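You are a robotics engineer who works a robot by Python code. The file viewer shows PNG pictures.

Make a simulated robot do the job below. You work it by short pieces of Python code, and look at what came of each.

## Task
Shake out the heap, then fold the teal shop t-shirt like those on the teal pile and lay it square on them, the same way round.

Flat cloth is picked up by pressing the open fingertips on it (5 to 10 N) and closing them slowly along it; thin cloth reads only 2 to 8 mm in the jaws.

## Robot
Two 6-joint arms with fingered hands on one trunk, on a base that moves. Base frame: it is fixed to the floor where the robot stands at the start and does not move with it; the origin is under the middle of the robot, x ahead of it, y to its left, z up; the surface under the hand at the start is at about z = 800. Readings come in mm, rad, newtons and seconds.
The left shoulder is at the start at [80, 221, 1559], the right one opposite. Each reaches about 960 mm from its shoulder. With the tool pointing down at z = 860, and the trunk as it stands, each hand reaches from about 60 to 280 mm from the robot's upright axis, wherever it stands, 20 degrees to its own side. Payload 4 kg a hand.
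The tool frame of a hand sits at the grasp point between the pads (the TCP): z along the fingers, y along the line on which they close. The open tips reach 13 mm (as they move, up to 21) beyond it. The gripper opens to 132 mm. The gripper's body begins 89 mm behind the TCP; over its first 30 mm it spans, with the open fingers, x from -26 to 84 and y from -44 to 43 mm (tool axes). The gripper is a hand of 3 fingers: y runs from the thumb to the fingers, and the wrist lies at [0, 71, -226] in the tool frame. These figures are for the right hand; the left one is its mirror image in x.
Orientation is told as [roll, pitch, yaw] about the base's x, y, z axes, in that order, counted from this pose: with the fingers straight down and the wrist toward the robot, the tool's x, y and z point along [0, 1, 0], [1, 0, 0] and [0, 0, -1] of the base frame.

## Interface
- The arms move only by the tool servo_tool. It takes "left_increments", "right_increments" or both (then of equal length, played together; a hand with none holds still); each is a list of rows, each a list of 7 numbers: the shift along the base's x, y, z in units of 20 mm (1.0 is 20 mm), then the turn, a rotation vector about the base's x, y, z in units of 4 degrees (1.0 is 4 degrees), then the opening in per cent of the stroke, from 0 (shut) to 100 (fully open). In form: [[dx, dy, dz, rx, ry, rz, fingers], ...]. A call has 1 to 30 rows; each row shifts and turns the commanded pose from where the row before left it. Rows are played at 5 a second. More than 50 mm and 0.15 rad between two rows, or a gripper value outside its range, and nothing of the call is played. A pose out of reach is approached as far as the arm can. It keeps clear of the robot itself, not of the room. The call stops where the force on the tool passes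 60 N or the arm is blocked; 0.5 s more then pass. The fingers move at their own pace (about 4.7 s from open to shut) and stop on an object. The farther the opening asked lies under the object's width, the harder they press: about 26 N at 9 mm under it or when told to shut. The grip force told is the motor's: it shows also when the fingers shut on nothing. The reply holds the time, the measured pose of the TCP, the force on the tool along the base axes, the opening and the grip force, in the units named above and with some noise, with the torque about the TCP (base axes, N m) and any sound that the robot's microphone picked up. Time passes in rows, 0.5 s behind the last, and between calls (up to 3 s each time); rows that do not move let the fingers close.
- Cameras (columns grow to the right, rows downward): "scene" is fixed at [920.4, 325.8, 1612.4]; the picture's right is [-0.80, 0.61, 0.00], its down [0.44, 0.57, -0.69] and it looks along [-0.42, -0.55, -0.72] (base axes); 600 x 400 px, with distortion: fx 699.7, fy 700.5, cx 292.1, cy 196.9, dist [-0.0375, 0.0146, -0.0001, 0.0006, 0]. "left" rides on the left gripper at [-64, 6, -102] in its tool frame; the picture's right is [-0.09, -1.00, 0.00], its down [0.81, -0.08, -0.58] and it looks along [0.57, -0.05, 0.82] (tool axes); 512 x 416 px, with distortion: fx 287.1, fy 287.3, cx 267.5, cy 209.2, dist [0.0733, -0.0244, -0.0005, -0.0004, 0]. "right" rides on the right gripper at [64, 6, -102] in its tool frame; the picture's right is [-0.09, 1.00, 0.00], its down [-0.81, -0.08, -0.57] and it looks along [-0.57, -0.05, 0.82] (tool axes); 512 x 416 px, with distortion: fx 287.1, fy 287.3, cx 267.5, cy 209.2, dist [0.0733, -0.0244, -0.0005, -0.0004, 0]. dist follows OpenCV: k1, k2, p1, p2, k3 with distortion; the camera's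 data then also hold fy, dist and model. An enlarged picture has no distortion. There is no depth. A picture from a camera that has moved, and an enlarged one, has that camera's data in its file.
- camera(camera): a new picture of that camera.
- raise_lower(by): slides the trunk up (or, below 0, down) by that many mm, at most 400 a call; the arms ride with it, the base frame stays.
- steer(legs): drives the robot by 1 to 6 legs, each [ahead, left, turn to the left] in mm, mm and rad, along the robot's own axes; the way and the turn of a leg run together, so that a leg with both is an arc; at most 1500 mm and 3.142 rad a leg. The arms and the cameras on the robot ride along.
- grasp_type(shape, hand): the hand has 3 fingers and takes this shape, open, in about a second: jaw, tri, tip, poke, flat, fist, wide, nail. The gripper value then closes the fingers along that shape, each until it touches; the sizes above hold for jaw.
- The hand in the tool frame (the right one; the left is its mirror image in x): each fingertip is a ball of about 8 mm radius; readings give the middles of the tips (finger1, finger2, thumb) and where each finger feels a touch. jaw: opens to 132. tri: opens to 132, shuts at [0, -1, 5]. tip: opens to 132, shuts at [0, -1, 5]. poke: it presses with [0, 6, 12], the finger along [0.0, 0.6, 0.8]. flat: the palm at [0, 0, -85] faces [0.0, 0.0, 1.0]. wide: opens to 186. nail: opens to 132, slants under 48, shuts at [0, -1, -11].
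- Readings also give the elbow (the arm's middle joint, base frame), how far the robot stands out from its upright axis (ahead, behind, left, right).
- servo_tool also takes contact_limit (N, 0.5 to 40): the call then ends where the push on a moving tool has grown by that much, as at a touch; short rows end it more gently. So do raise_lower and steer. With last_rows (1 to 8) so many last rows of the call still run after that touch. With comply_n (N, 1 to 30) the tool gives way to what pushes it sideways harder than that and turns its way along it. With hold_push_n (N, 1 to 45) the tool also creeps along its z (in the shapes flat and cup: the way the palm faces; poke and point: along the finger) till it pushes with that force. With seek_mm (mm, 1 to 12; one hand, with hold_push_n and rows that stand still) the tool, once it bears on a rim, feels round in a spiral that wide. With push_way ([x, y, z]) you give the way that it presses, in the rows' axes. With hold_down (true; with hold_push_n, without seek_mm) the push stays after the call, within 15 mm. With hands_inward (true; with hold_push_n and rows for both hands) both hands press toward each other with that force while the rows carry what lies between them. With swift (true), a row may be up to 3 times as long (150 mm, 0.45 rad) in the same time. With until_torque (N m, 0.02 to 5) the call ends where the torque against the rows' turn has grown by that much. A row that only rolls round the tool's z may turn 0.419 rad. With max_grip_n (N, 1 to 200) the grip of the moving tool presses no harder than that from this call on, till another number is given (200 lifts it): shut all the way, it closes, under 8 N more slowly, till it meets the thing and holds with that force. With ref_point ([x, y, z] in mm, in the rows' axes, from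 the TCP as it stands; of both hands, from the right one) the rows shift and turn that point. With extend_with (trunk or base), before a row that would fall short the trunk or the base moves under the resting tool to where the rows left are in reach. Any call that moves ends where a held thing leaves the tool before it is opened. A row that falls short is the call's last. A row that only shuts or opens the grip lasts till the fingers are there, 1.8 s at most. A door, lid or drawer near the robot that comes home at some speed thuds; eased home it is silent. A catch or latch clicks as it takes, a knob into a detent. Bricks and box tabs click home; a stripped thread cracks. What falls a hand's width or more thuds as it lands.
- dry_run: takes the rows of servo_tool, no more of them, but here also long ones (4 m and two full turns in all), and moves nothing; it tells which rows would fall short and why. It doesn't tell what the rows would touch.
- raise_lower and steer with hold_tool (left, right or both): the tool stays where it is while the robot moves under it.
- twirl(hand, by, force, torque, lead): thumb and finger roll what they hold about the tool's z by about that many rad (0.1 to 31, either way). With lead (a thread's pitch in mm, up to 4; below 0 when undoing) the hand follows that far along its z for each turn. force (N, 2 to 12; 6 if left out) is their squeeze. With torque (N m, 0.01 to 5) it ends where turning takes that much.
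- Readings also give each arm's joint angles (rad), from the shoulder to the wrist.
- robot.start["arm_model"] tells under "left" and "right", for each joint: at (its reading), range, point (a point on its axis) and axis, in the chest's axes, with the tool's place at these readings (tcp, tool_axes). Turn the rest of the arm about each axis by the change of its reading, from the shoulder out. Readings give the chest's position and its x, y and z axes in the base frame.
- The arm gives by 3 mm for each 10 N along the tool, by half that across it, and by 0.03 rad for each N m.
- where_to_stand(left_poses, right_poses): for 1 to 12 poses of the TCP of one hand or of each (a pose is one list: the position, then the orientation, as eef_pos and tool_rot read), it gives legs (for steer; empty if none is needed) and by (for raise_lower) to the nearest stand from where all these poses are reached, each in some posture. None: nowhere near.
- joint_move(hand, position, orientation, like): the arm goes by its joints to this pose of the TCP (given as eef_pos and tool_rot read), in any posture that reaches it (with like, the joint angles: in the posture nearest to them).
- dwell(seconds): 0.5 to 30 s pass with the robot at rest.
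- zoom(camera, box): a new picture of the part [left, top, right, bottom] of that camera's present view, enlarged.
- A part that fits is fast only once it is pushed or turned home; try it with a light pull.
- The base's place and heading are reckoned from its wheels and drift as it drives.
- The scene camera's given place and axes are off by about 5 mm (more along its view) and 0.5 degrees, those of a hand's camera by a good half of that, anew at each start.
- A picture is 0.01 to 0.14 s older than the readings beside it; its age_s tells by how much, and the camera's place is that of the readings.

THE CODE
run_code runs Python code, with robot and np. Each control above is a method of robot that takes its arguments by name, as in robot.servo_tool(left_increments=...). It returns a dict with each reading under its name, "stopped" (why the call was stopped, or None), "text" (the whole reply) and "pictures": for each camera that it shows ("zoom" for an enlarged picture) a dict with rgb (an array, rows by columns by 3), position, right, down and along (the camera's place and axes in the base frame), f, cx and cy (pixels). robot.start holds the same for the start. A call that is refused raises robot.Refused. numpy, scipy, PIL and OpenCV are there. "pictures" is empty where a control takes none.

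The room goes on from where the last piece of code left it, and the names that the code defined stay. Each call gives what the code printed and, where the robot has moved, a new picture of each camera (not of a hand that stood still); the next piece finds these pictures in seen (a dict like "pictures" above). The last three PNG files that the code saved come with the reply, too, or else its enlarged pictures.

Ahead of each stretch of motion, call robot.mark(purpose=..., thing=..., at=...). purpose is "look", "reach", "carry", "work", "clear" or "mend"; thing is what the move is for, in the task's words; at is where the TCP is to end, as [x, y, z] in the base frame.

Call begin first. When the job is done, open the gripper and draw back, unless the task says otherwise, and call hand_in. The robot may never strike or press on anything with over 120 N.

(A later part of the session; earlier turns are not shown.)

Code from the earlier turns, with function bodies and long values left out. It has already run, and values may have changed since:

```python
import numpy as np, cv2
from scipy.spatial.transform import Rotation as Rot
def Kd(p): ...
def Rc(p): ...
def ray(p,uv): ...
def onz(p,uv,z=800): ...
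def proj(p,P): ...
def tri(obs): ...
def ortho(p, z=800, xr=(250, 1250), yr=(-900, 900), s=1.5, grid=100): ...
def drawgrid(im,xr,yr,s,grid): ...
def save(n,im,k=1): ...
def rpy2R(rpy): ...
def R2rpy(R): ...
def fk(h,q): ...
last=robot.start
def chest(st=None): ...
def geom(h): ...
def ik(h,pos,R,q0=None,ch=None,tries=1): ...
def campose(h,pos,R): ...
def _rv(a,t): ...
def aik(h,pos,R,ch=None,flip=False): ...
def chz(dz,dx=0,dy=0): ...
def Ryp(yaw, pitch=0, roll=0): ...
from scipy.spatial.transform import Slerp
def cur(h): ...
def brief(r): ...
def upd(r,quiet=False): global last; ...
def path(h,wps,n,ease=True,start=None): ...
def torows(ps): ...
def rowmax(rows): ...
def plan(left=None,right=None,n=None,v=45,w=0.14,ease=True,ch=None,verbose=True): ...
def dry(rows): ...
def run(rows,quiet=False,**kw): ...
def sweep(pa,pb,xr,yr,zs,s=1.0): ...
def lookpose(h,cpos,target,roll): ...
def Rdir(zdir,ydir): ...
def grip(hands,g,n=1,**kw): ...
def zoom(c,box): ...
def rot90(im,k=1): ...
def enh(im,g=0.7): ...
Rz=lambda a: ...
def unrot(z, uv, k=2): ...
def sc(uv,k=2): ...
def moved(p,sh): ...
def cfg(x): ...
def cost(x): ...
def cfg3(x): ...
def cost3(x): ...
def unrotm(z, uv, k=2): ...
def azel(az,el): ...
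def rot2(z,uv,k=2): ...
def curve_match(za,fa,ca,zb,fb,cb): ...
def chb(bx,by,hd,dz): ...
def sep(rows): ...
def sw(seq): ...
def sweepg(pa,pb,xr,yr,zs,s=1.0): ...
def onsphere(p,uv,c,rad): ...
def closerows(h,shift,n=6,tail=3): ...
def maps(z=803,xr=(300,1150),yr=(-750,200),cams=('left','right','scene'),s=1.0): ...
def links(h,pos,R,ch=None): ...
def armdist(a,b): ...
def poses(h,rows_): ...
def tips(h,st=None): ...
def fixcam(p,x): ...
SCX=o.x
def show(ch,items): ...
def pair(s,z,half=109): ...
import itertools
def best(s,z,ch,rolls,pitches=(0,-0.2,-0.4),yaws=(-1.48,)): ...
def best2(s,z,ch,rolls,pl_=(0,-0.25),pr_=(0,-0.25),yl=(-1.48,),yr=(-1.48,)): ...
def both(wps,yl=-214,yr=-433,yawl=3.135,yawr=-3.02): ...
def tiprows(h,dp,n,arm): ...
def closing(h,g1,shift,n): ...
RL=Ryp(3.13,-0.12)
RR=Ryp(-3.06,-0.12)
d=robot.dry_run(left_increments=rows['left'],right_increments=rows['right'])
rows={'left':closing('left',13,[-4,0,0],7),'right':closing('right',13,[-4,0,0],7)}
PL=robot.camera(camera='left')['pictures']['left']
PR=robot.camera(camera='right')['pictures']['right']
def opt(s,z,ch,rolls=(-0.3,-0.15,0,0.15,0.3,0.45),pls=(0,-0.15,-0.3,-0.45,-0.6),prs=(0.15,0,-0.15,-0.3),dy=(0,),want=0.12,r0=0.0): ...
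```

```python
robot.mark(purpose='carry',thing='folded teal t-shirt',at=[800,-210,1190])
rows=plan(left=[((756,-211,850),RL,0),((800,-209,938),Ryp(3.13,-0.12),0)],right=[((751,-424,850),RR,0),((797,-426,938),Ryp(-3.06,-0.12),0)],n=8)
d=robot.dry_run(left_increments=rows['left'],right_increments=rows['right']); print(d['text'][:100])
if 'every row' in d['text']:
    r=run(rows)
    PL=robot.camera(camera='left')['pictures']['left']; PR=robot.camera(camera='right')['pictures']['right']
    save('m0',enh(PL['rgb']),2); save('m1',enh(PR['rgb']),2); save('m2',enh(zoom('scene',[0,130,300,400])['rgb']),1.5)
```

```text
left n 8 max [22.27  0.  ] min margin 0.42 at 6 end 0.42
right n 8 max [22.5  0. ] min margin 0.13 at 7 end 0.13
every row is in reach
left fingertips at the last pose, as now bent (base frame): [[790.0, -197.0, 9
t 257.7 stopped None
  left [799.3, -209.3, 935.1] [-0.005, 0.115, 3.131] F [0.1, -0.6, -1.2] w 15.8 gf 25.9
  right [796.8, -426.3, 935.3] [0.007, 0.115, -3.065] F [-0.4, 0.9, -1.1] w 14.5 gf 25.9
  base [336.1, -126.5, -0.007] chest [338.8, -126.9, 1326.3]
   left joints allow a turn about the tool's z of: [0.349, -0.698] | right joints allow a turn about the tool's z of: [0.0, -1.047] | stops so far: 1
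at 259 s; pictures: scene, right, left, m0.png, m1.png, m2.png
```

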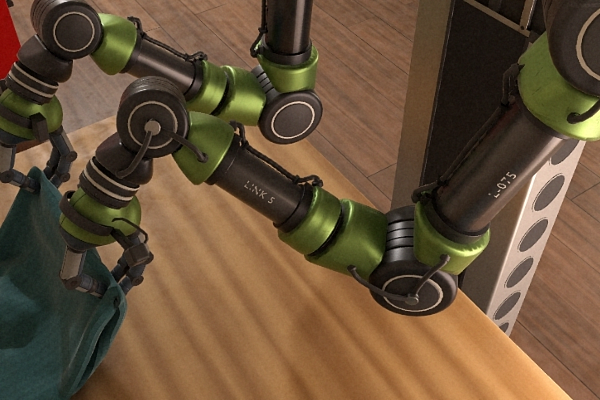

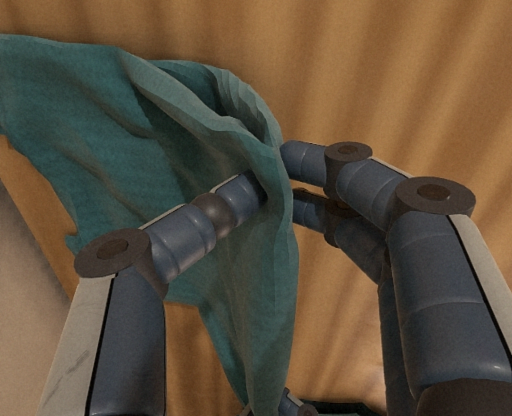

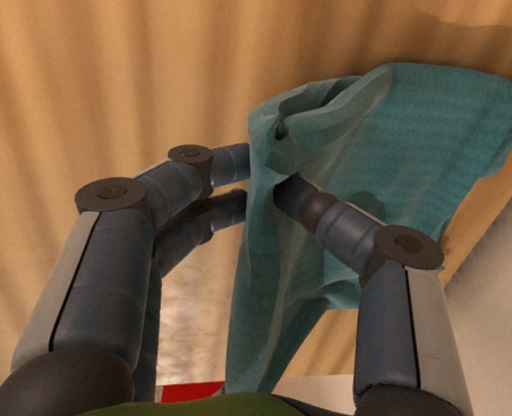

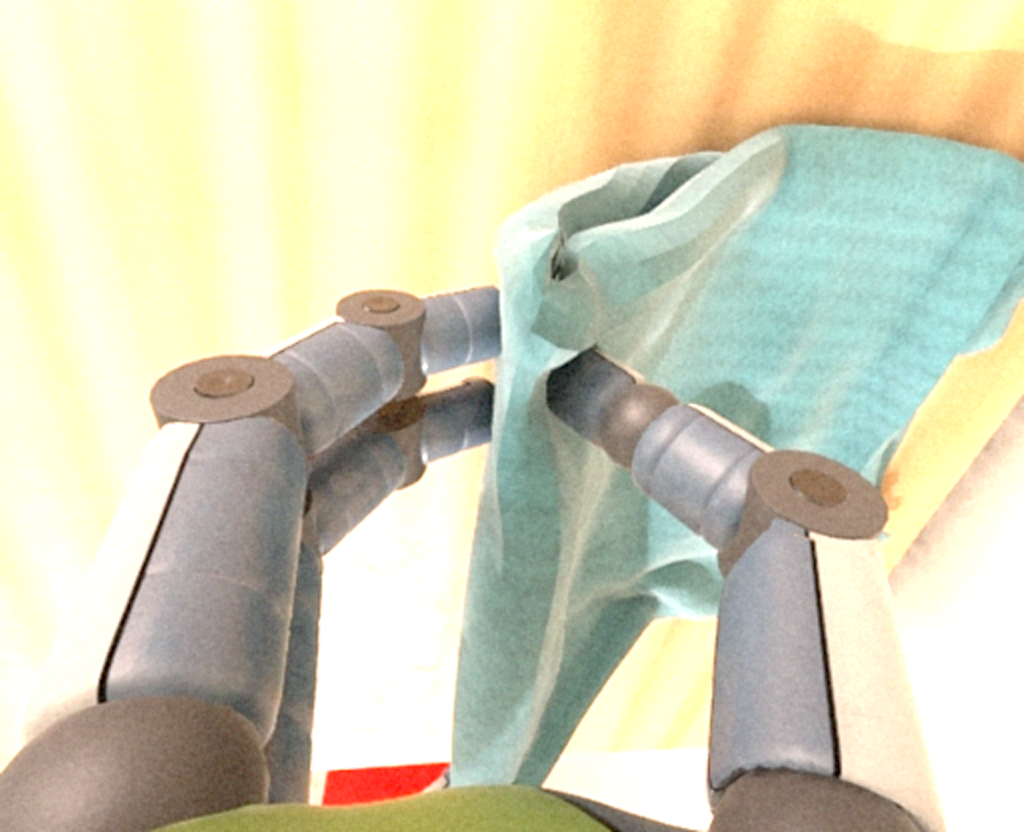

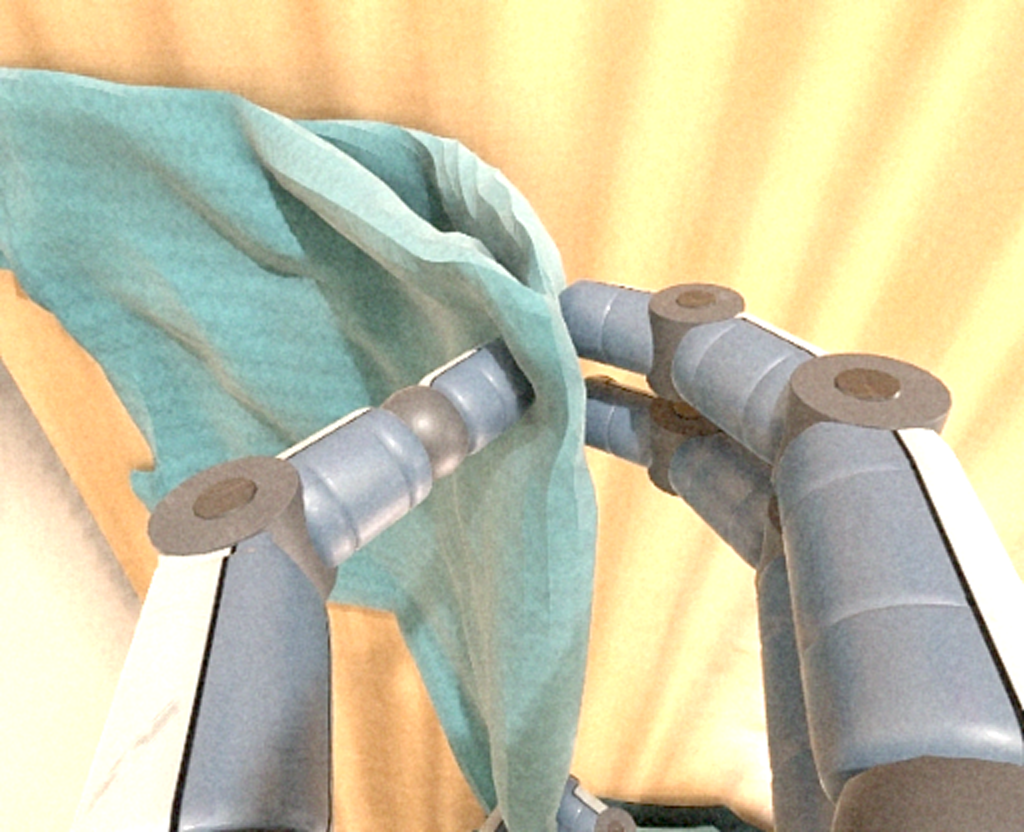

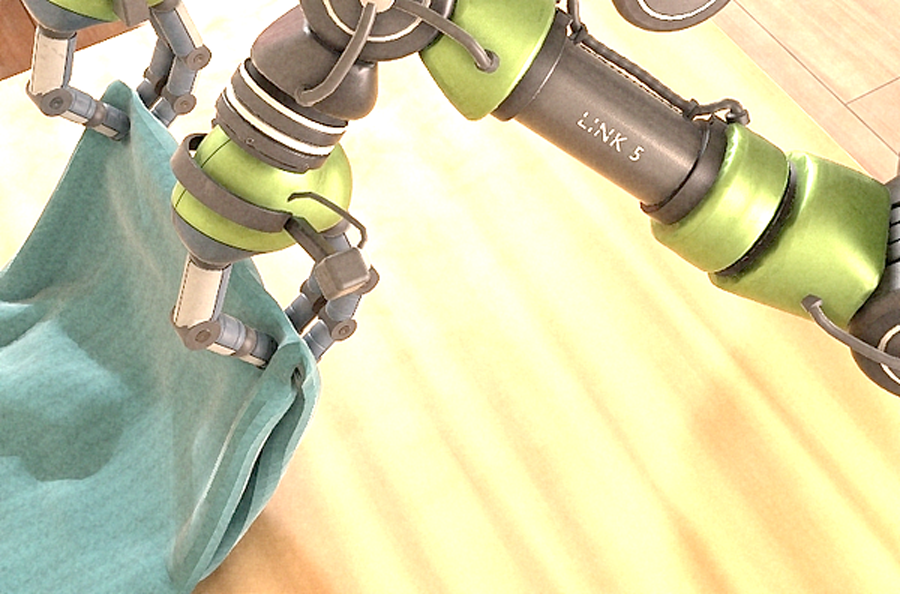

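```python
r=robot.raise_lower(by=255); upd(r)
P=maps(825,(450,1100),(-520,520),s=1.2); PB=P
save('m0',enh(P['left']['rgb']),2); save('m1',enh(P['right']['rgb']),2); save('m2',enh(zoom('scene',[0,0,330,400])['rgb']),2)
```

```text
t 264.7 stopped None
  left [800.0, -209.3, 1189.5] [-0.005, 0.115, 3.131] F [1.7, -0.6, -1.6] w 15.8 gf 25.9
  right [797.5, -426.6, 1189.6] [0.007, 0.115, -3.065] F [-0.4, 1.4, -0.9] w 14.5 gf 26.0
  base [336.1, -126.5, -0.007] chest [339.7, -127.2, 1580.6]
   stops so far: 1
at 267 s; pictures: scene, right, left, m0.png, m1.png, m2.png
```

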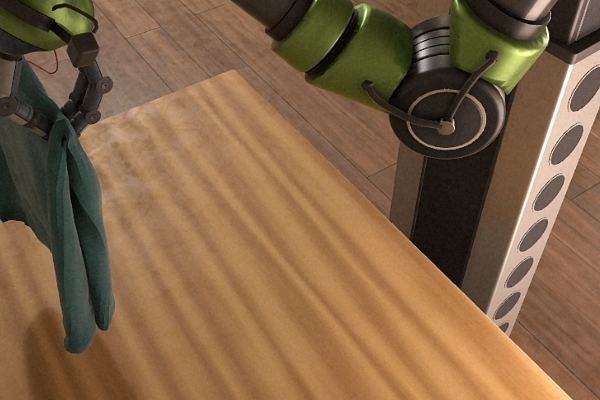

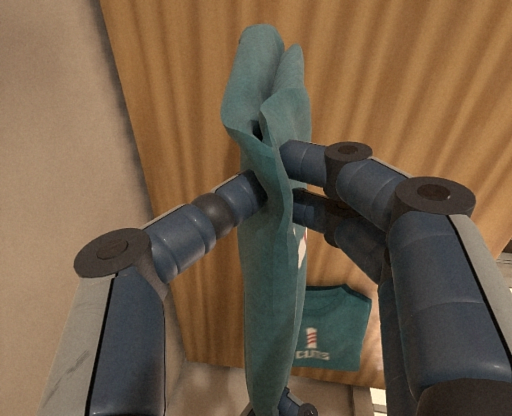

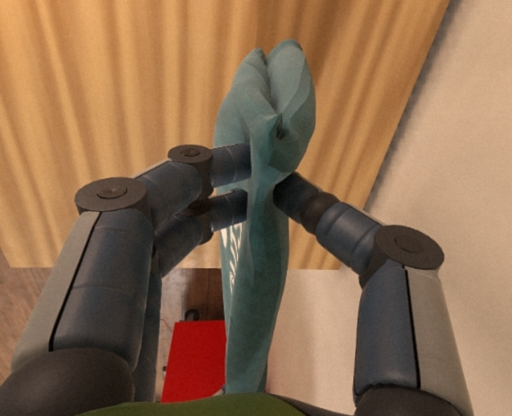

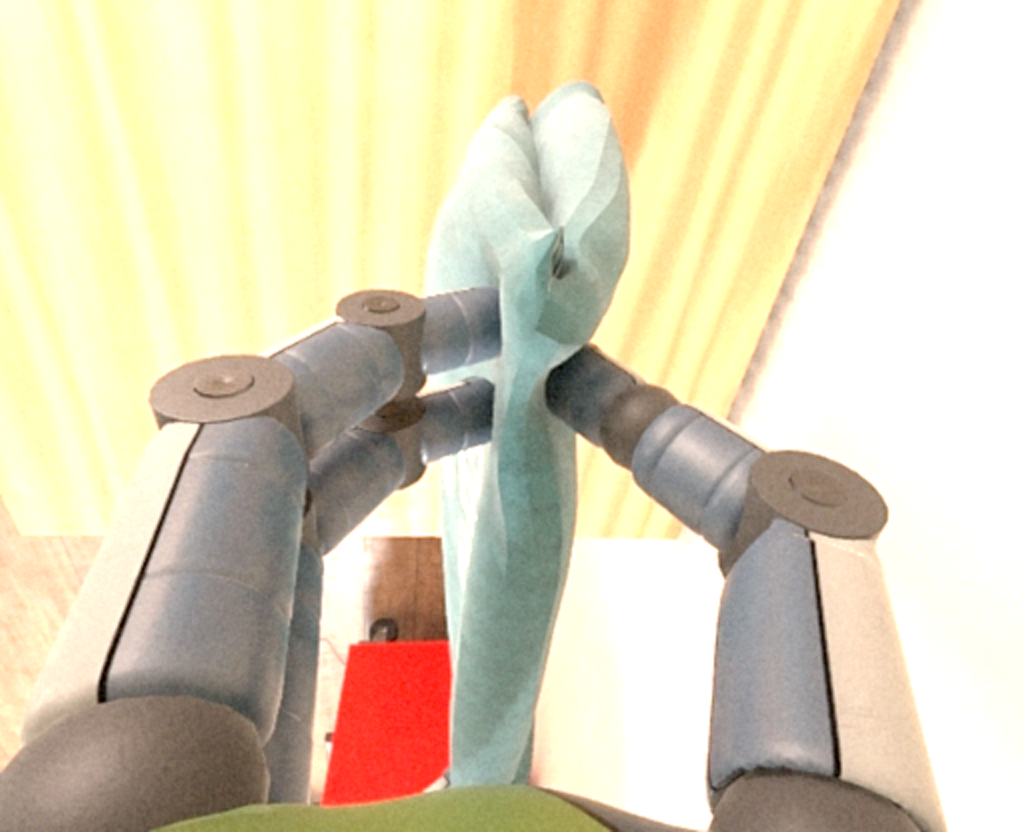

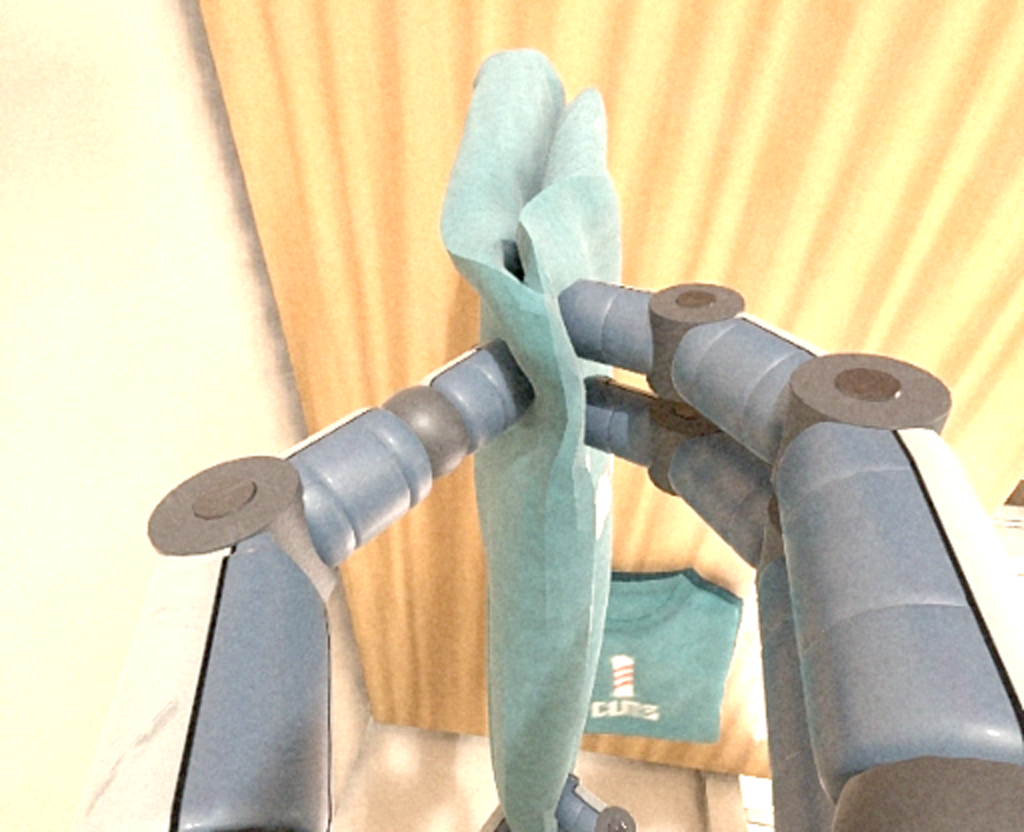

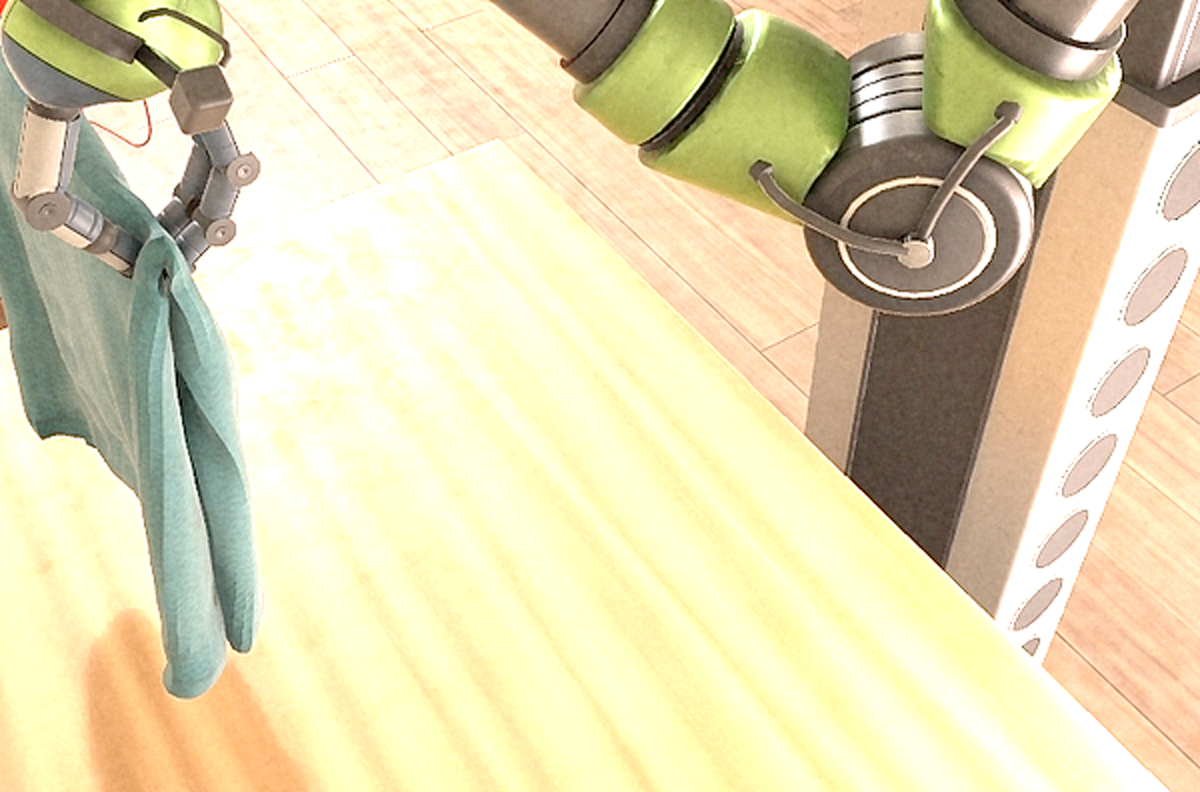

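```python
S2=fixcam(PB['scene'],SCX)
def ony(p,uv,y):
    v=ray(p,uv)[0]; o=np.array(p['position']); return o+v*(y-o[1])/v[1]
print('hem L',ony(S2,(76,352),-180).round(),'shoulder L',ony(S2,(104,330),-185).round(),'hem R',ony(S2,(3,221),-460).round())
print('tri hem L',tri([(S2,(76,352)),(PB['left'],(290,41))]),'tri sh L',tri([(S2,(104,330)),(PB['left'],(257,48))]))
Z=zoom('right',[290,270,390,385]); save('m0',enh(Z['rgb']),2); ZP0=Z
for z in (821,838): print(z,[onz(PB['right'],uv,z).round() for uv in ((370,300),(359,370.5),(345.5,284.5))])
save('m1',ortho(Z,830,(520,920),(0,480),0.6,50))
```

```text
hem L [ 868. -180.  886.] shoulder L [ 828. -185.  890.] hem R [ 862. -460.  865.]
tri hem L (array([ 864.69279931, -182.80310969,  878.89766764]), [array([ 3.1, -0.2]), array([2.6, 1.6])]) tri sh L (array([ 823.551402  , -192.72792224,  877.29832092]), [array([ 2.3, -0.4]), array([2.1, 1.1])])
821 [array([602.,  94., 821.]), array([578., 418., 821.]), array([665.,  47., 821.])]
838 [array([608.,  73., 838.]), array([586., 385., 838.]), array([669.,  28., 838.])]
at 271 s; pictures: m0.png, m1.png
```

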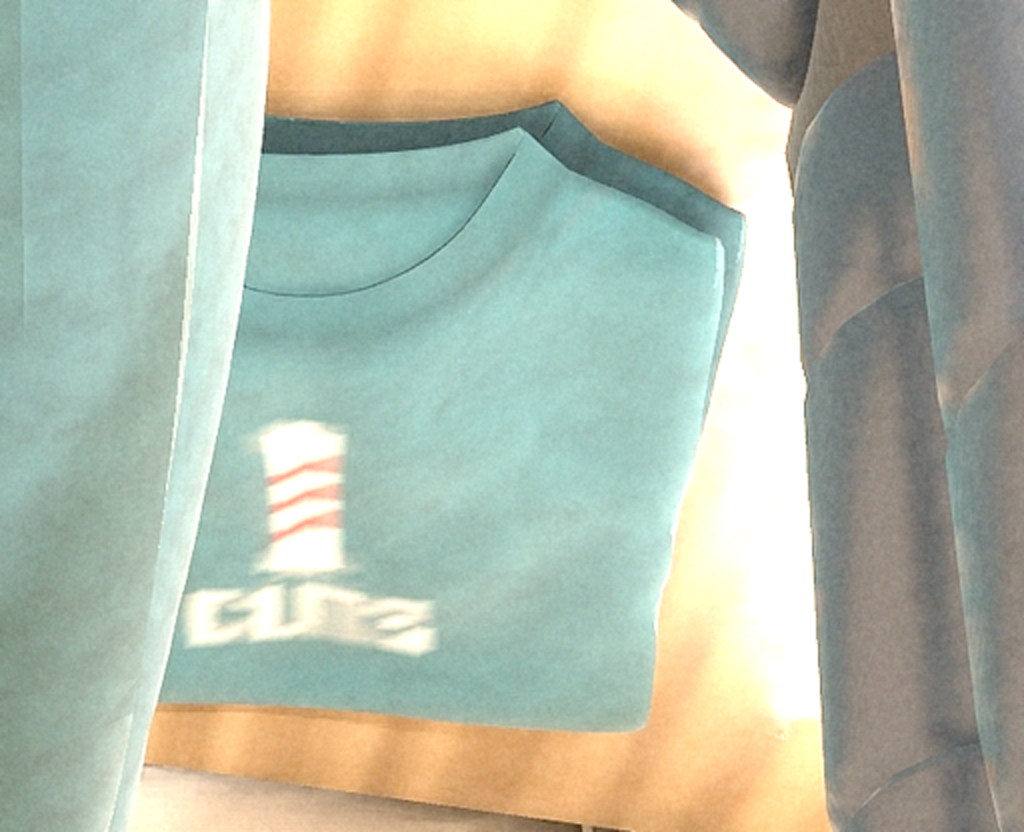

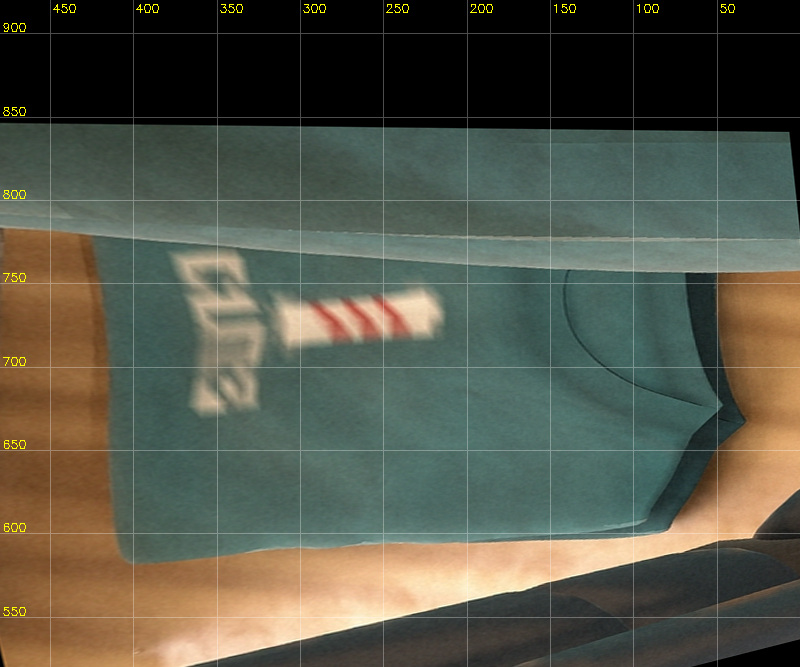

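```python
robot.mark(purpose='carry',thing='folded teal t-shirt',at=[655,110,1190])
bx,by,hd=last['robot x, y, heading']; tgt=np.array([272,-160]); dh=0.8-hd
dv=Rz(-hd-dh/2)[:2,:2]@(tgt-np.array([bx,by]))/np.sinc(dh/2/np.pi)
print(dv,dh)
r=robot.steer(legs=[[float(dv[0]),float(dv[1]),float(dh)]]); upd(r)
P=maps(825,(450,1100),(-200,520),s=1.0); PC=P
save('m2',np.vstack([enh(P['left']['rgb']),enh(P['right']['rgb'])]),1.5)
```

```text
[-74.05774296  -6.31608993] 0.807
t 273.4 stopped None
  left [653.3, 115.9, 1189.4] [-0.005, 0.115, -2.351] F [1.0, 0.0, -1.4] w 15.3 gf 25.4
  right [808.0, -36.8, 1189.7] [0.012, 0.119, -2.253] F [-0.6, 0.3, -0.4] w 14.5 gf 25.9
  base [268.8, -156.4, 0.802] chest [274.4, -158.2, 1580.7]
   stops so far: 1
at 275 s; pictures: scene, right, left, m0.png, m1.png, m2.png
```

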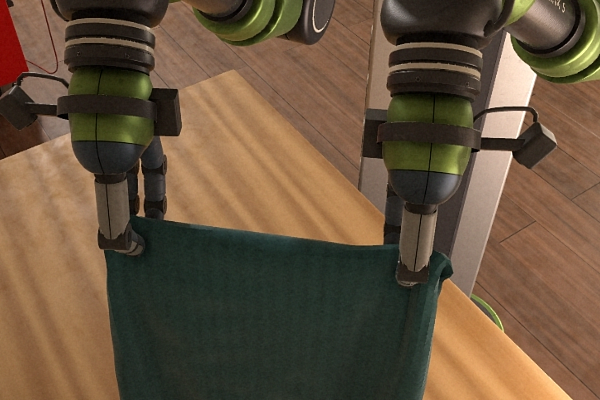

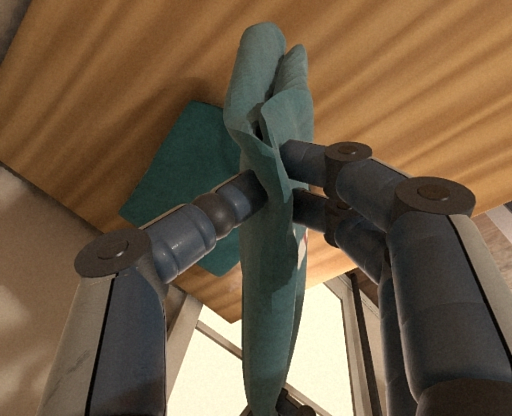

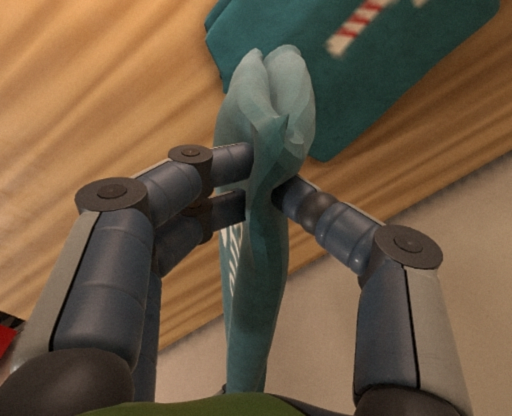

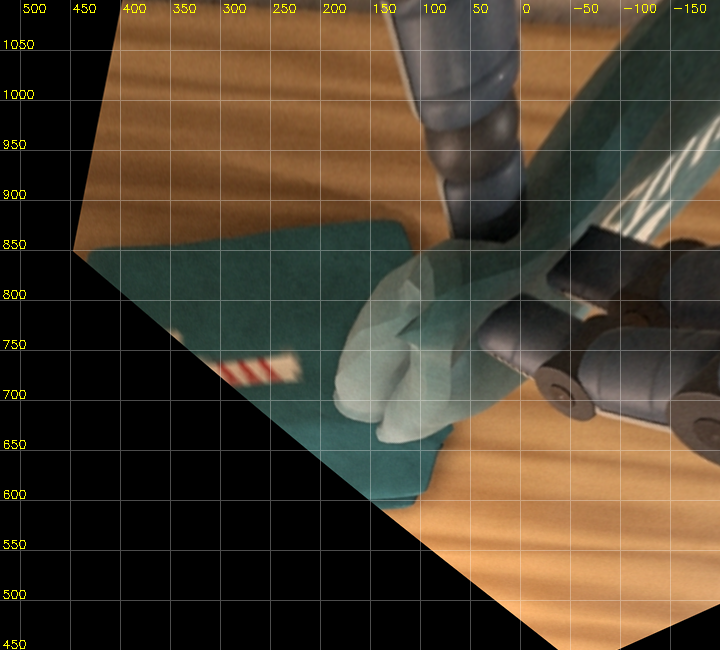

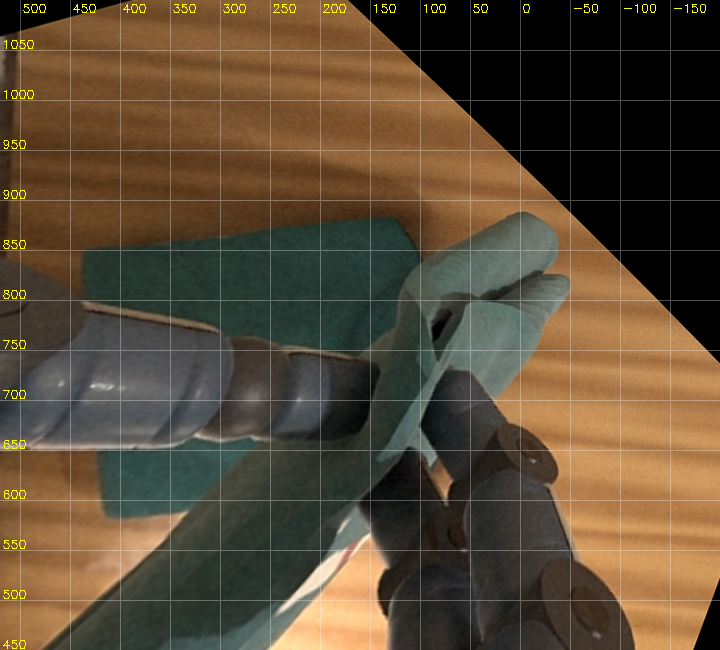

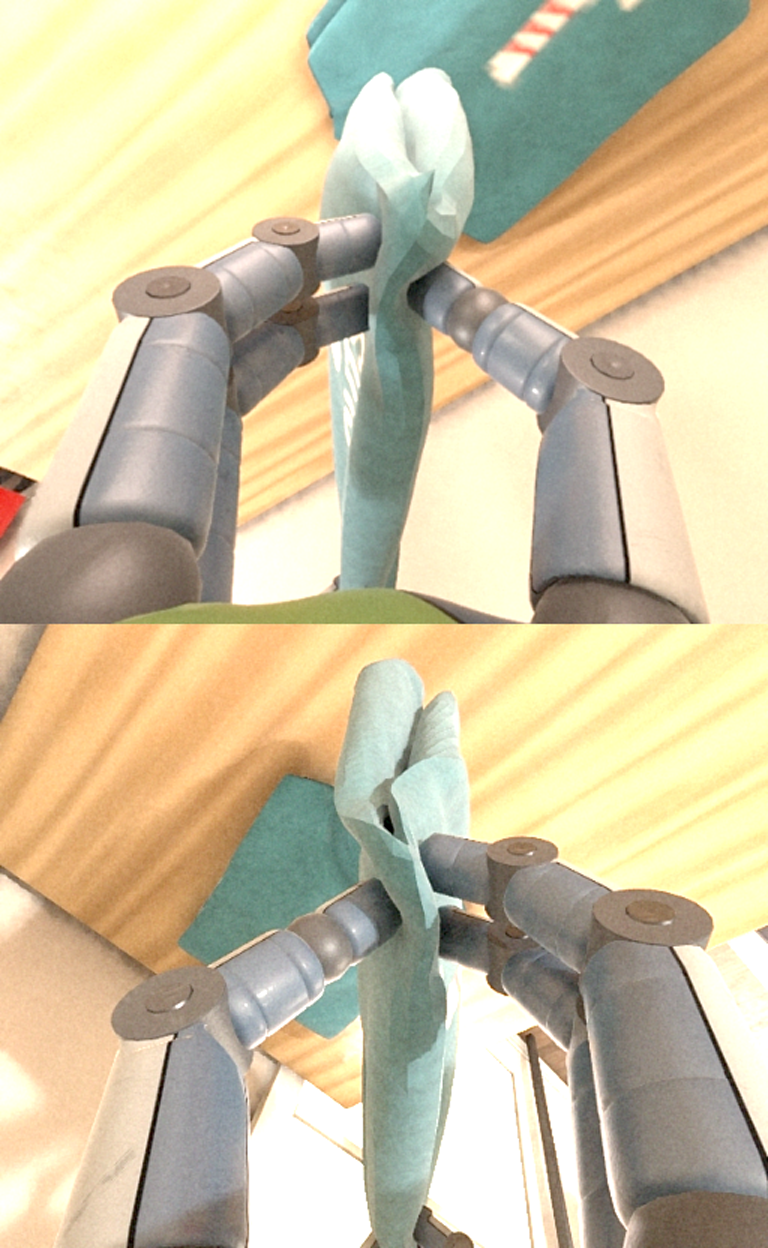

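```python
B0=np.array([717,427,0.]); th=0.086; a_=np.array([np.sin(th),-np.cos(th),0]); l_=np.array([np.cos(th),np.sin(th),0])
def pair(s,z,half=108.5,off=-2): 
    c=B0+a_*s+l_*off+np.array([0,0,z]); return c-l_*half,c+l_*half
ch=chest()
for s,z in ((400,1189),(385,1175),(370,1160),(340,1135),(280,1075),(220,1020),(160,965),(120,930)):
    print(s,z,opt(s,z,ch,rolls=(-0.4,-0.3,-0.2,-0.1,0,0.1,0.2,0.3),pls=(0,-0.1,-0.2,-0.3,-0.4,-0.5,-0.6),prs=(0.2,0.1,0,-0.1,-0.2),want=0.1,r0=-0.1))
```

```text
400 1189 (0.31, 'L', (-0.5, -0.2, 0), 0.12, 'R', (0.1, 0.1, 0), 0.17, 200)
385 1175 (0.27, 'L', (-0.5, -0.2, 0), 0.17, 'R', (0, 0, 0), 0.2, 198)
370 1160 (0.18, 'L', (-0.4, -0.2, 0), 0.14, 'R', (0, 0, 0), 0.26, 199)
340 1135 (0.11, 'L', (-0.3, -0.2, 0), 0.15, 'R', (0.1, -0.1, 0), 0.27, 198)
280 1075 (0.04, 'L', (-0.1, -0.2, 0), 0.22, 'R', (0.1, 0, 0), 0.53, 198)
220 1020 (0.03, 'L', (-0.1, -0.2, 0), 0.42, 'R', (0.1, -0.1, 0), 0.52, 199)
160 965 (0.02, 'L', (-0.1, -0.1, 0), 0.64, 'R', (0, 0, 0), 0.12, 199)
120 930 None
at 275 s; pictures: none, as the robot has not moved
```

```python
YL,YR=-1.486,-1.40
def wp(s,z,L,R_,g=0,half=108.5,off=-2):
    pl,pr=pair(s,z,half,off); return (pl,Ryp(YL,*L),g),(pr,Ryp(YR,*R_),g)
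wl,wr=wp(392,1186,(-0.5,-0.17),(0.08,0.02))
robot.mark(purpose='carry',thing='folded teal t-shirt',at=[float(v) for v in wl[0]])
pl0,Rl0=cur('left'); pr0,Rr0=cur('right')
# keep the hands' distance: turn the pair about its moving middle
def pairpath(wl,wr,k=4):
    pl0,Rl0=cur('left'); pr0,Rr0=cur('right'); c0=(pl0+pr0)/2; c1=(wl[0]+wr[0])/2; d0=pr0-pl0; d1=wr[0]-wl[0]
    a0,a1=np.arctan2(d0[1],d0[0]),np.arctan2(d1[1],d1[0]); L=[];R_=[]
    sl=Slerp([0,1],Rot.from_matrix([Rl0,wl[1]])); sr=Slerp([0,1],Rot.from_matrix([Rr0,wr[1]]))
    for u in np.arange(1,k+1)/k:
        c=c0+(c1-c0)*u; a=a0+(a1-a0)*u; hh=(np.linalg.norm(d0)*(1-u)+np.linalg.norm(d1)*u)/2; dd=np.array([np.cos(a),np.sin(a),0])*hh
        L.append((c-dd,sl(u).as_matrix(),0,u)); R_.append((c+dd,sr(u).as_matrix(),0,u))
    return L,R_
L,R_=pairpath(wl,wr)
rows=plan(left=L,right=R_,n=14); print(sep(rows))
print([armdist(links('left',*a)[1],links('right',*b)[1])[0] for a,b in zip(poses('left',rows['left']),poses('right',rows['right']))])
d=robot.dry_run(left_increments=rows['left'],right_increments=rows['right']); print(d['text'][:600])
if 'every row' in d['text']:
    run(rows)
    P=maps(825,(500,1000),(-100,500),s=0.8); PD=P
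    save('m2',np.vstack([enh(P['left']['rgb']),enh(P['right']['rgb'])]),1.5)
```

```text
left n 14 max [8.21 0.09] min margin 0.12 at 13 end 0.12
right n 14 max [8.67 0.07] min margin 0.14 at 13 end 0.14
[217. 217. 217. 217. 217. 217. 217. 217. 217. 217. 217. 217. 217. 217.]
[217, 217, 217, 217, 217, 217, 217, 217, 217, 217, 217, 207, 200, 197]
every row is in reach
left fingertips at the last pose, as now bent (base frame): [[632.0, 15.0, 1180.0], [653.0, 19.0, 1191.0], [640.0, 38.0, 1183.0]]
right fingertips at the last pose, as now bent (base frame): [[870.0, 37.0, 1182.0], [846.0, 33.0, 1182.0], [855.0, 56.0, 1186.0]]
t 278.1 stopped None
  left [640.6, 26.8, 1185.9] [0.485, -0.209, -1.492] F [2.4, 2.0, -2.0] w 15.1 gf 25.9
  right [856.2, 45.7, 1186.0] [-0.075, 0.038, -1.4] F [-0.9, -1.0, -0.7] w 14.4 gf 25.6
  base [268.8, -156.4, 0.802] chest [274.5, -157.9, 1580.7]
   left joints allow a turn about the tool's z of: [1.571, -0.175] | right joints allow a turn about the tool's z of: [0.873, -0.175] | stops so far: 1
at 279 s; pictures: scene, right, left, m0.png, m1.png, m2.png
```

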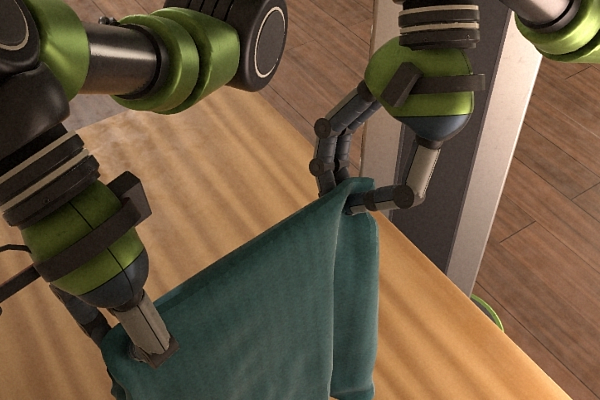

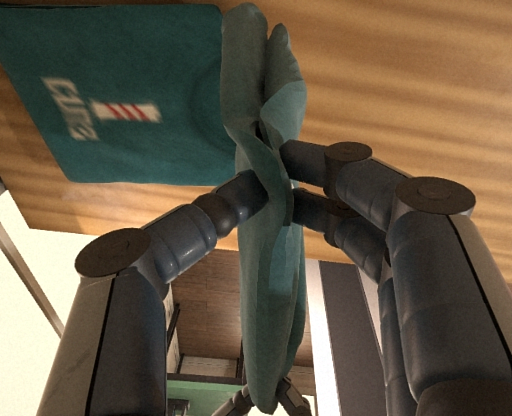

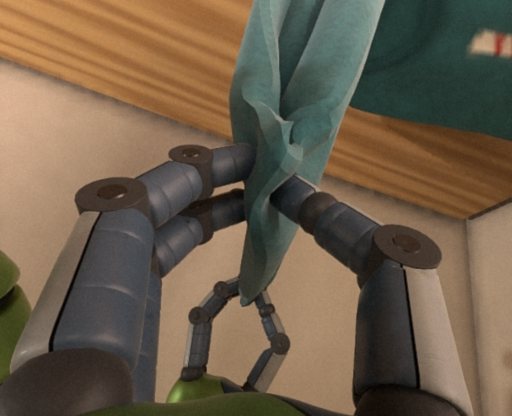

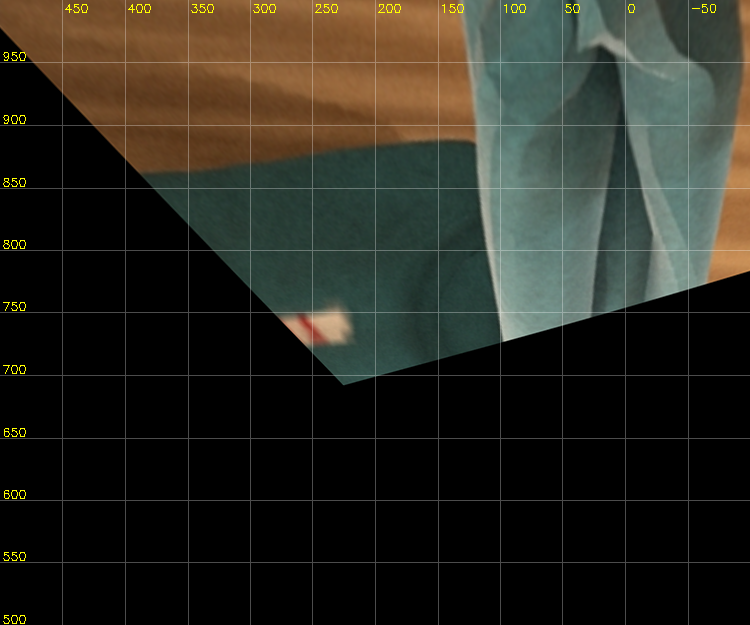

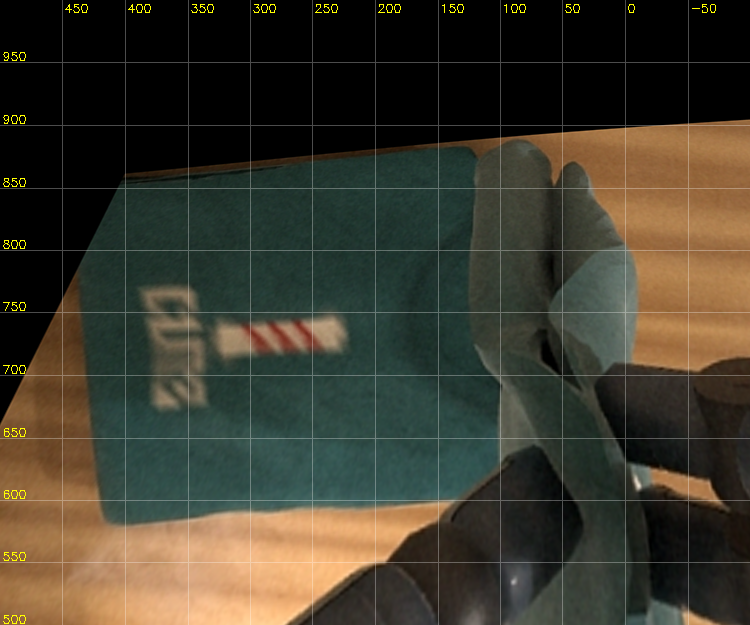

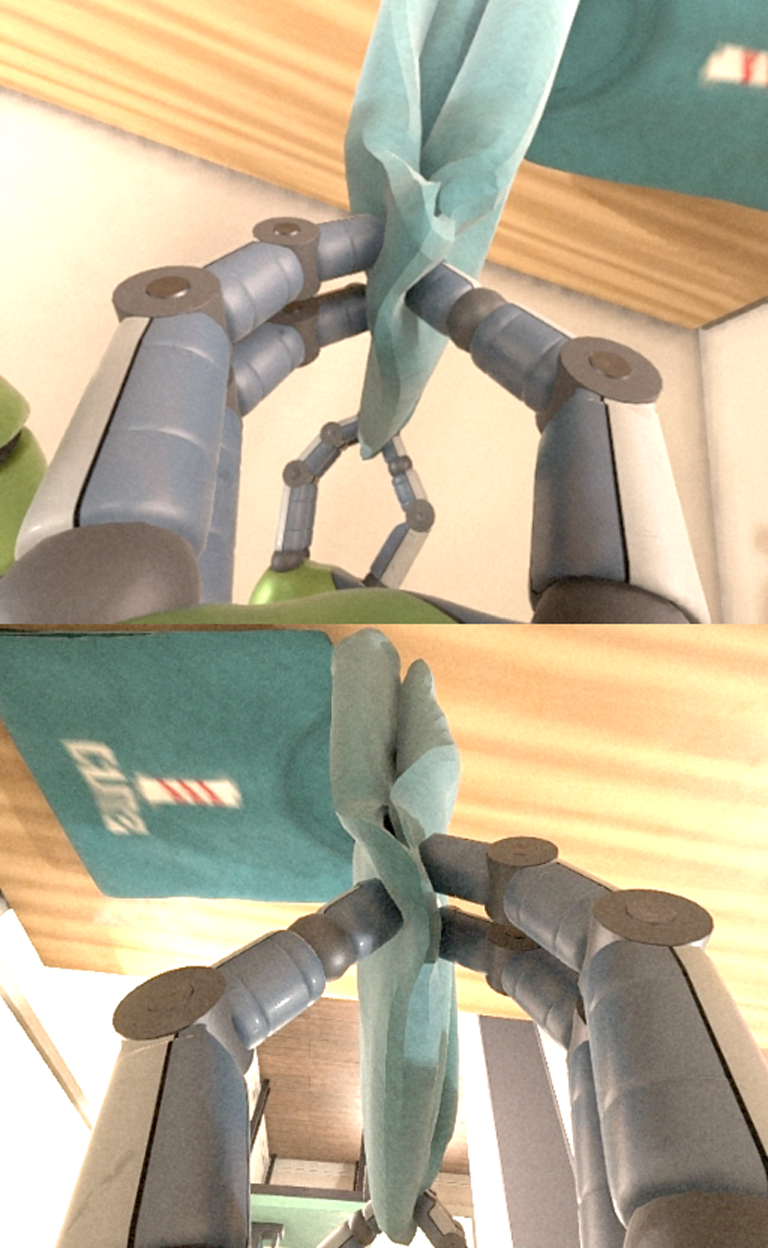

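```python
RS=(-0.5,-0.4,-0.3,-0.2,-0.1,0,0.1,0.2)
for bx_,by_,hd_ in ((285,-20,0.8),(285,40,0.8),(285,100,0.8),(320,40,0.5),(320,100,0.5),(320,140,0.5)):
  for dz in (22,-60,-140):
    ch=chb(bx_,by_,hd_,dz)
    a=opt(190,1035,ch,rolls=RS,pls=(0,-0.15,-0.3),prs=(0.15,0,-0.15),want=0.1,r0=-0.1)
    b=opt(12,848,ch,rolls=RS,pls=(0,-0.15,-0.3),prs=(0.15,0,-0.15),want=0.1,r0=-0.5)
    print(bx_,by_,hd_,dz,'|',a,'|',b)
```

```text
285 -20 0.8 22 | (0.07, 'L', (-0.15, -0.2, 0), 0.28, 'R', (0.15, 0, 0), 0.52, 198) | None
285 -20 0.8 -60 | (0.1, 'L', (-0.3, -0.2, 0), 0.19, 'R', (0, -0.1, 0), 0.35, 198) | (0.27, 'L', (0, -0.5, 0), 0.61, 'R', (-0.15, 0, 0), 0.16, 198)
285 -20 0.8 -140 | None | (0.09, 'L', (-0.15, -0.5, 0), 0.46, 'R', (-0.15, -0.3, 0), 0.15, 206)
285 40 0.8 22 | (0.12, 'L', (0, -0.4, 0), 0.15, 'R', (0.15, 0, 0), 0.42, 198) | None
285 40 0.8 -60 | (0.13, 'L', (-0.3, -0.2, 0), 0.12, 'R', (0.15, 0, 0), 0.25, 199) | (0.09, 'L', (-0.15, -0.5, 0), 0.65, 'R', (-0.15, -0.3, 0), 0.16, 204)
285 40 0.8 -140 | None | (0.03, 'L', (-0.15, -0.5, 0), 0.42, 'R', (0, -0.4, 0), 0.27, 212)
285 100 0.8 22 | (0.19, 'L', (-0.15, -0.5, 0), 0.23, 'R', (0, 0, 0), 0.42, 198) | (0.14, 'L', (-0.15, -0.5, 0), 0.61, 'R', (-0.15, -0.2, 0), 0.14, 210)
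285 100 0.8 -60 | (0.26, 'L', (-0.3, -0.5, 0), 0.11, 'R', (0, 0, 0), 0.24, 199) | (0.03, 'L', (-0.15, -0.5, 0), 0.61, 'R', (0, -0.4, 0), 0.24, 211)
285 100 0.8 -140 | None | (0.03, 'L', (0, -0.5, 0), 0.29, 'R', (0.15, -0.4, 0), 0.5, 198)
320 40 0.5 22 | (0.07, 'L', (-0.15, -0.3, 0), 0.17, 'R', (0, 0, 0), 0.59, 202) | None
320 40 0.5 -60 | (0.25, 'L', (-0.3, -0.5, 0), 0.12, 'R', (0, -0.1, 0), 0.35, 212) | (0.27, 'L', (0, -0.5, 0), 0.51, 'R', (-0.15, 0, 0), 0.15, 198)
320 40 0.5 -140 | None | (0.09, 'L', (-0.15, -0.5, 0), 0.38, 'R', (-0.15, -0.3, 0), 0.15, 205)
320 100 0.5 22 | (0.12, 'L', (-0.15, -0.4, 0), 0.15, 'R', (0, 0, 0), 0.51, 202) | None
320 100 0.5 -60 | None | (0.09, 'L', (-0.15, -0.5, 0), 0.59, 'R', (-0.15, -0.3, 0), 0.15, 203)
320 100 0.5 -140 | None | (0.03, 'L', (-0.15, -0.5, 0), 0.36, 'R', (0, -0.4, 0), 0.26, 212)
320 140 0.5 22 | (0.15, 'L', (-0.15, -0.4, 0), 0.11, 'R', (0, 0.1, 0), 0.48, 199) | (0.21, 'L', (-0.15, -0.5, 0), 0.81, 'R', (-0.15, -0.1, 0), 0.12, 210)
320 140 0.5 -60 | None | (0.03, 'L', (-0.15, -0.5, 0), 0.58, 'R', (0, -0.4, 0), 0.11, 212)
320 140 0.5 -140 | None | (0.02, 'L', (-0.15, -0.5, 0), 0.35, 'R', (0, -0.5, 0), 0.36, 198)
at 279 s; pictures: none, as the robot has not moved
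```

```python
def scanM(s,z,chs):
    out=[]
    for pl_,rl,pr_,rr in itertools.product((0,-0.15,-0.3),(-0.4,-0.3,-0.2,-0.1),(0.15,0,-0.15),(-0.1,0,0.1,0.2)):
        wl,wr=wp(s,z,(pl_,rl),(pr_,rr)); mm=[];dd=[]
        for ch in chs:
            ml,Ll=links('left',wl[0],wl[1],ch); mr,Lr=links('right',wr[0],wr[1],ch); mm.append(min(ml,mr)); dd.append(armdist(Ll,Lr)[0])
        out.append((round(min(min(mm),(min(dd)-180)/100),2),pl_,rl,pr_,rr,np.round(mm,2).tolist(),dd))
    return sorted(out,reverse=True)[:3]
for s,z in ((185,1020),(165,995)):
  for by_ in (20,50):
    chs=[chest(),chb(277,-50,0.8,22),chb(285,by_,0.8,22),chb(285,by_,0.8,-85)]
    print(s,z,by_); [print('   ',o) for o in scanM(s,z,chs)]
```

```text
185 1020 20
    (np.float64(0.11), -0.3, -0.1, 0.15, 0.2, [0.5, 0.47, 0.36, 0.11], [217, 217, 200, 217])
    (np.float64(0.11), -0.3, -0.1, 0.15, 0.1, [0.42, 0.47, 0.36, 0.11], [217, 217, 192, 207])
    (np.float64(0.11), -0.3, -0.1, 0, 0.2, [0.62, 0.47, 0.36, 0.11], [217, 217, 193, 207])
185 1020 50
    (np.float64(0.09), -0.3, -0.4, 0.15, 0.2, [0.5, 0.46, 0.38, 0.09], [217, 217, 217, 217])
    (np.float64(0.09), -0.3, -0.4, 0.15, 0.1, [0.42, 0.46, 0.38, 0.09], [217, 217, 217, 217])
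    (np.float64(0.09), -0.3, -0.4, 0.15, 0, [0.33, 0.46, 0.38, 0.09], [217, 217, 217, 217])
165 995 20
    (np.float64(0.2), -0.3, -0.1, 0.15, 0.2, [0.25, 0.55, 0.45, 0.2], [217, 217, 209, 217])
    (np.float64(0.2), -0.3, -0.1, 0, 0.2, [0.47, 0.55, 0.45, 0.2], [217, 217, 201, 211])
    (np.float64(0.2), -0.3, -0.2, 0.15, 0.2, [0.25, 0.55, 0.47, 0.2], [217, 217, 217, 217])
165 995 50
    (np.float64(0.17), -0.3, -0.3, 0.15, 0.2, [0.25, 0.55, 0.45, 0.17], [217, 217, 217, 217])
    (np.float64(0.17), -0.3, -0.3, 0.15, 0.1, [0.18, 0.55, 0.45, 0.17], [217, 217, 217, 217])
    (np.float64(0.17), -0.3, -0.3, 0, 0.2, [0.47, 0.55, 0.45, 0.17], [217, 217, 217, 217])
at 279 s; pictures: none, as the robot has not moved
```

```python
W=[wp(400,1160,(-0.44,-0.2),(0.05,0.0)),wp(390,1144,(-0.38,-0.2),(0.05,0.0)),wp(325,1133,(-0.28,-0.2),(0.08,0.0)),wp(275,1106,(-0.2,-0.2),(0.08,0.03))]
robot.mark(purpose='carry',thing='folded teal t-shirt onto the teal pile',at=[float(v) for v in W[-1][0][0]])
rows=plan(left=[w[0] for w in W],right=[w[1] for w in W],n=14); print(sep(rows))
print([armdist(links('left',*a)[1],links('right',*b)[1])[0] for a,b in zip(poses('left',rows['left']),poses('right',rows['right']))])
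d=robot.dry_run(left_increments=rows['left'],right_increments=rows['right']); print(d['text'][:400])
if 'every row' in d['text']:
    run(rows)
    P=maps(830,(500,1000),(-100,500),s=0.8); PE=P
    save('m2',np.vstack([enh(P['left']['rgb']),enh(P['right']['rgb'])]),1.5)
```

```text
left n 14 max [15.65  0.04] min margin 0.12 at 0 end 0.2
right n 14 max [15.43  0.02] min margin 0.15 at 0 end 0.49
[217. 217. 217. 217. 217. 217. 217. 217. 217. 217. 217. 217. 217. 217.]
[197, 196, 195, 195, 197, 201, 205, 209, 212, 215, 216, 217, 217, 217]
every row is in reach
left fingertips at the last pose, as now bent (base frame): [[620.0, 132.0, 1103.0], [643.0, 135.0, 1108.0], [629.0, 153.0, 1103.0]]
right fingertips at the last pose, as now bent (base frame): [[860.0, 153.0, 1101.0], [837.0, 149.0, 1102.0], [845.0, 171.0, 1106.0]]
t 282.4 stopped None
  left [629.6, 143.9, 1105.8] [0.185, -0.222, -1.487] F [1.4, 0.0, -0.8] w 15.1 gf 25.7
  right [846.3, 162.1, 1105.8] [-0.075, 0.044, -1.4] F [-1.5, -0.1, -1.4] w 14.4 gf 25.6
  base [268.7, -156.4, 0.802] chest [274.6, -156.8, 1580.7]
   left joints allow a turn about the tool's z of: [1.222, -0.175] | right joints allow a turn about the tool's z of: [0.698, -0.873] | stops so far: 1
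at 284 s; pictures: scene, right, left, m0.png, m1.png, m2.png
```

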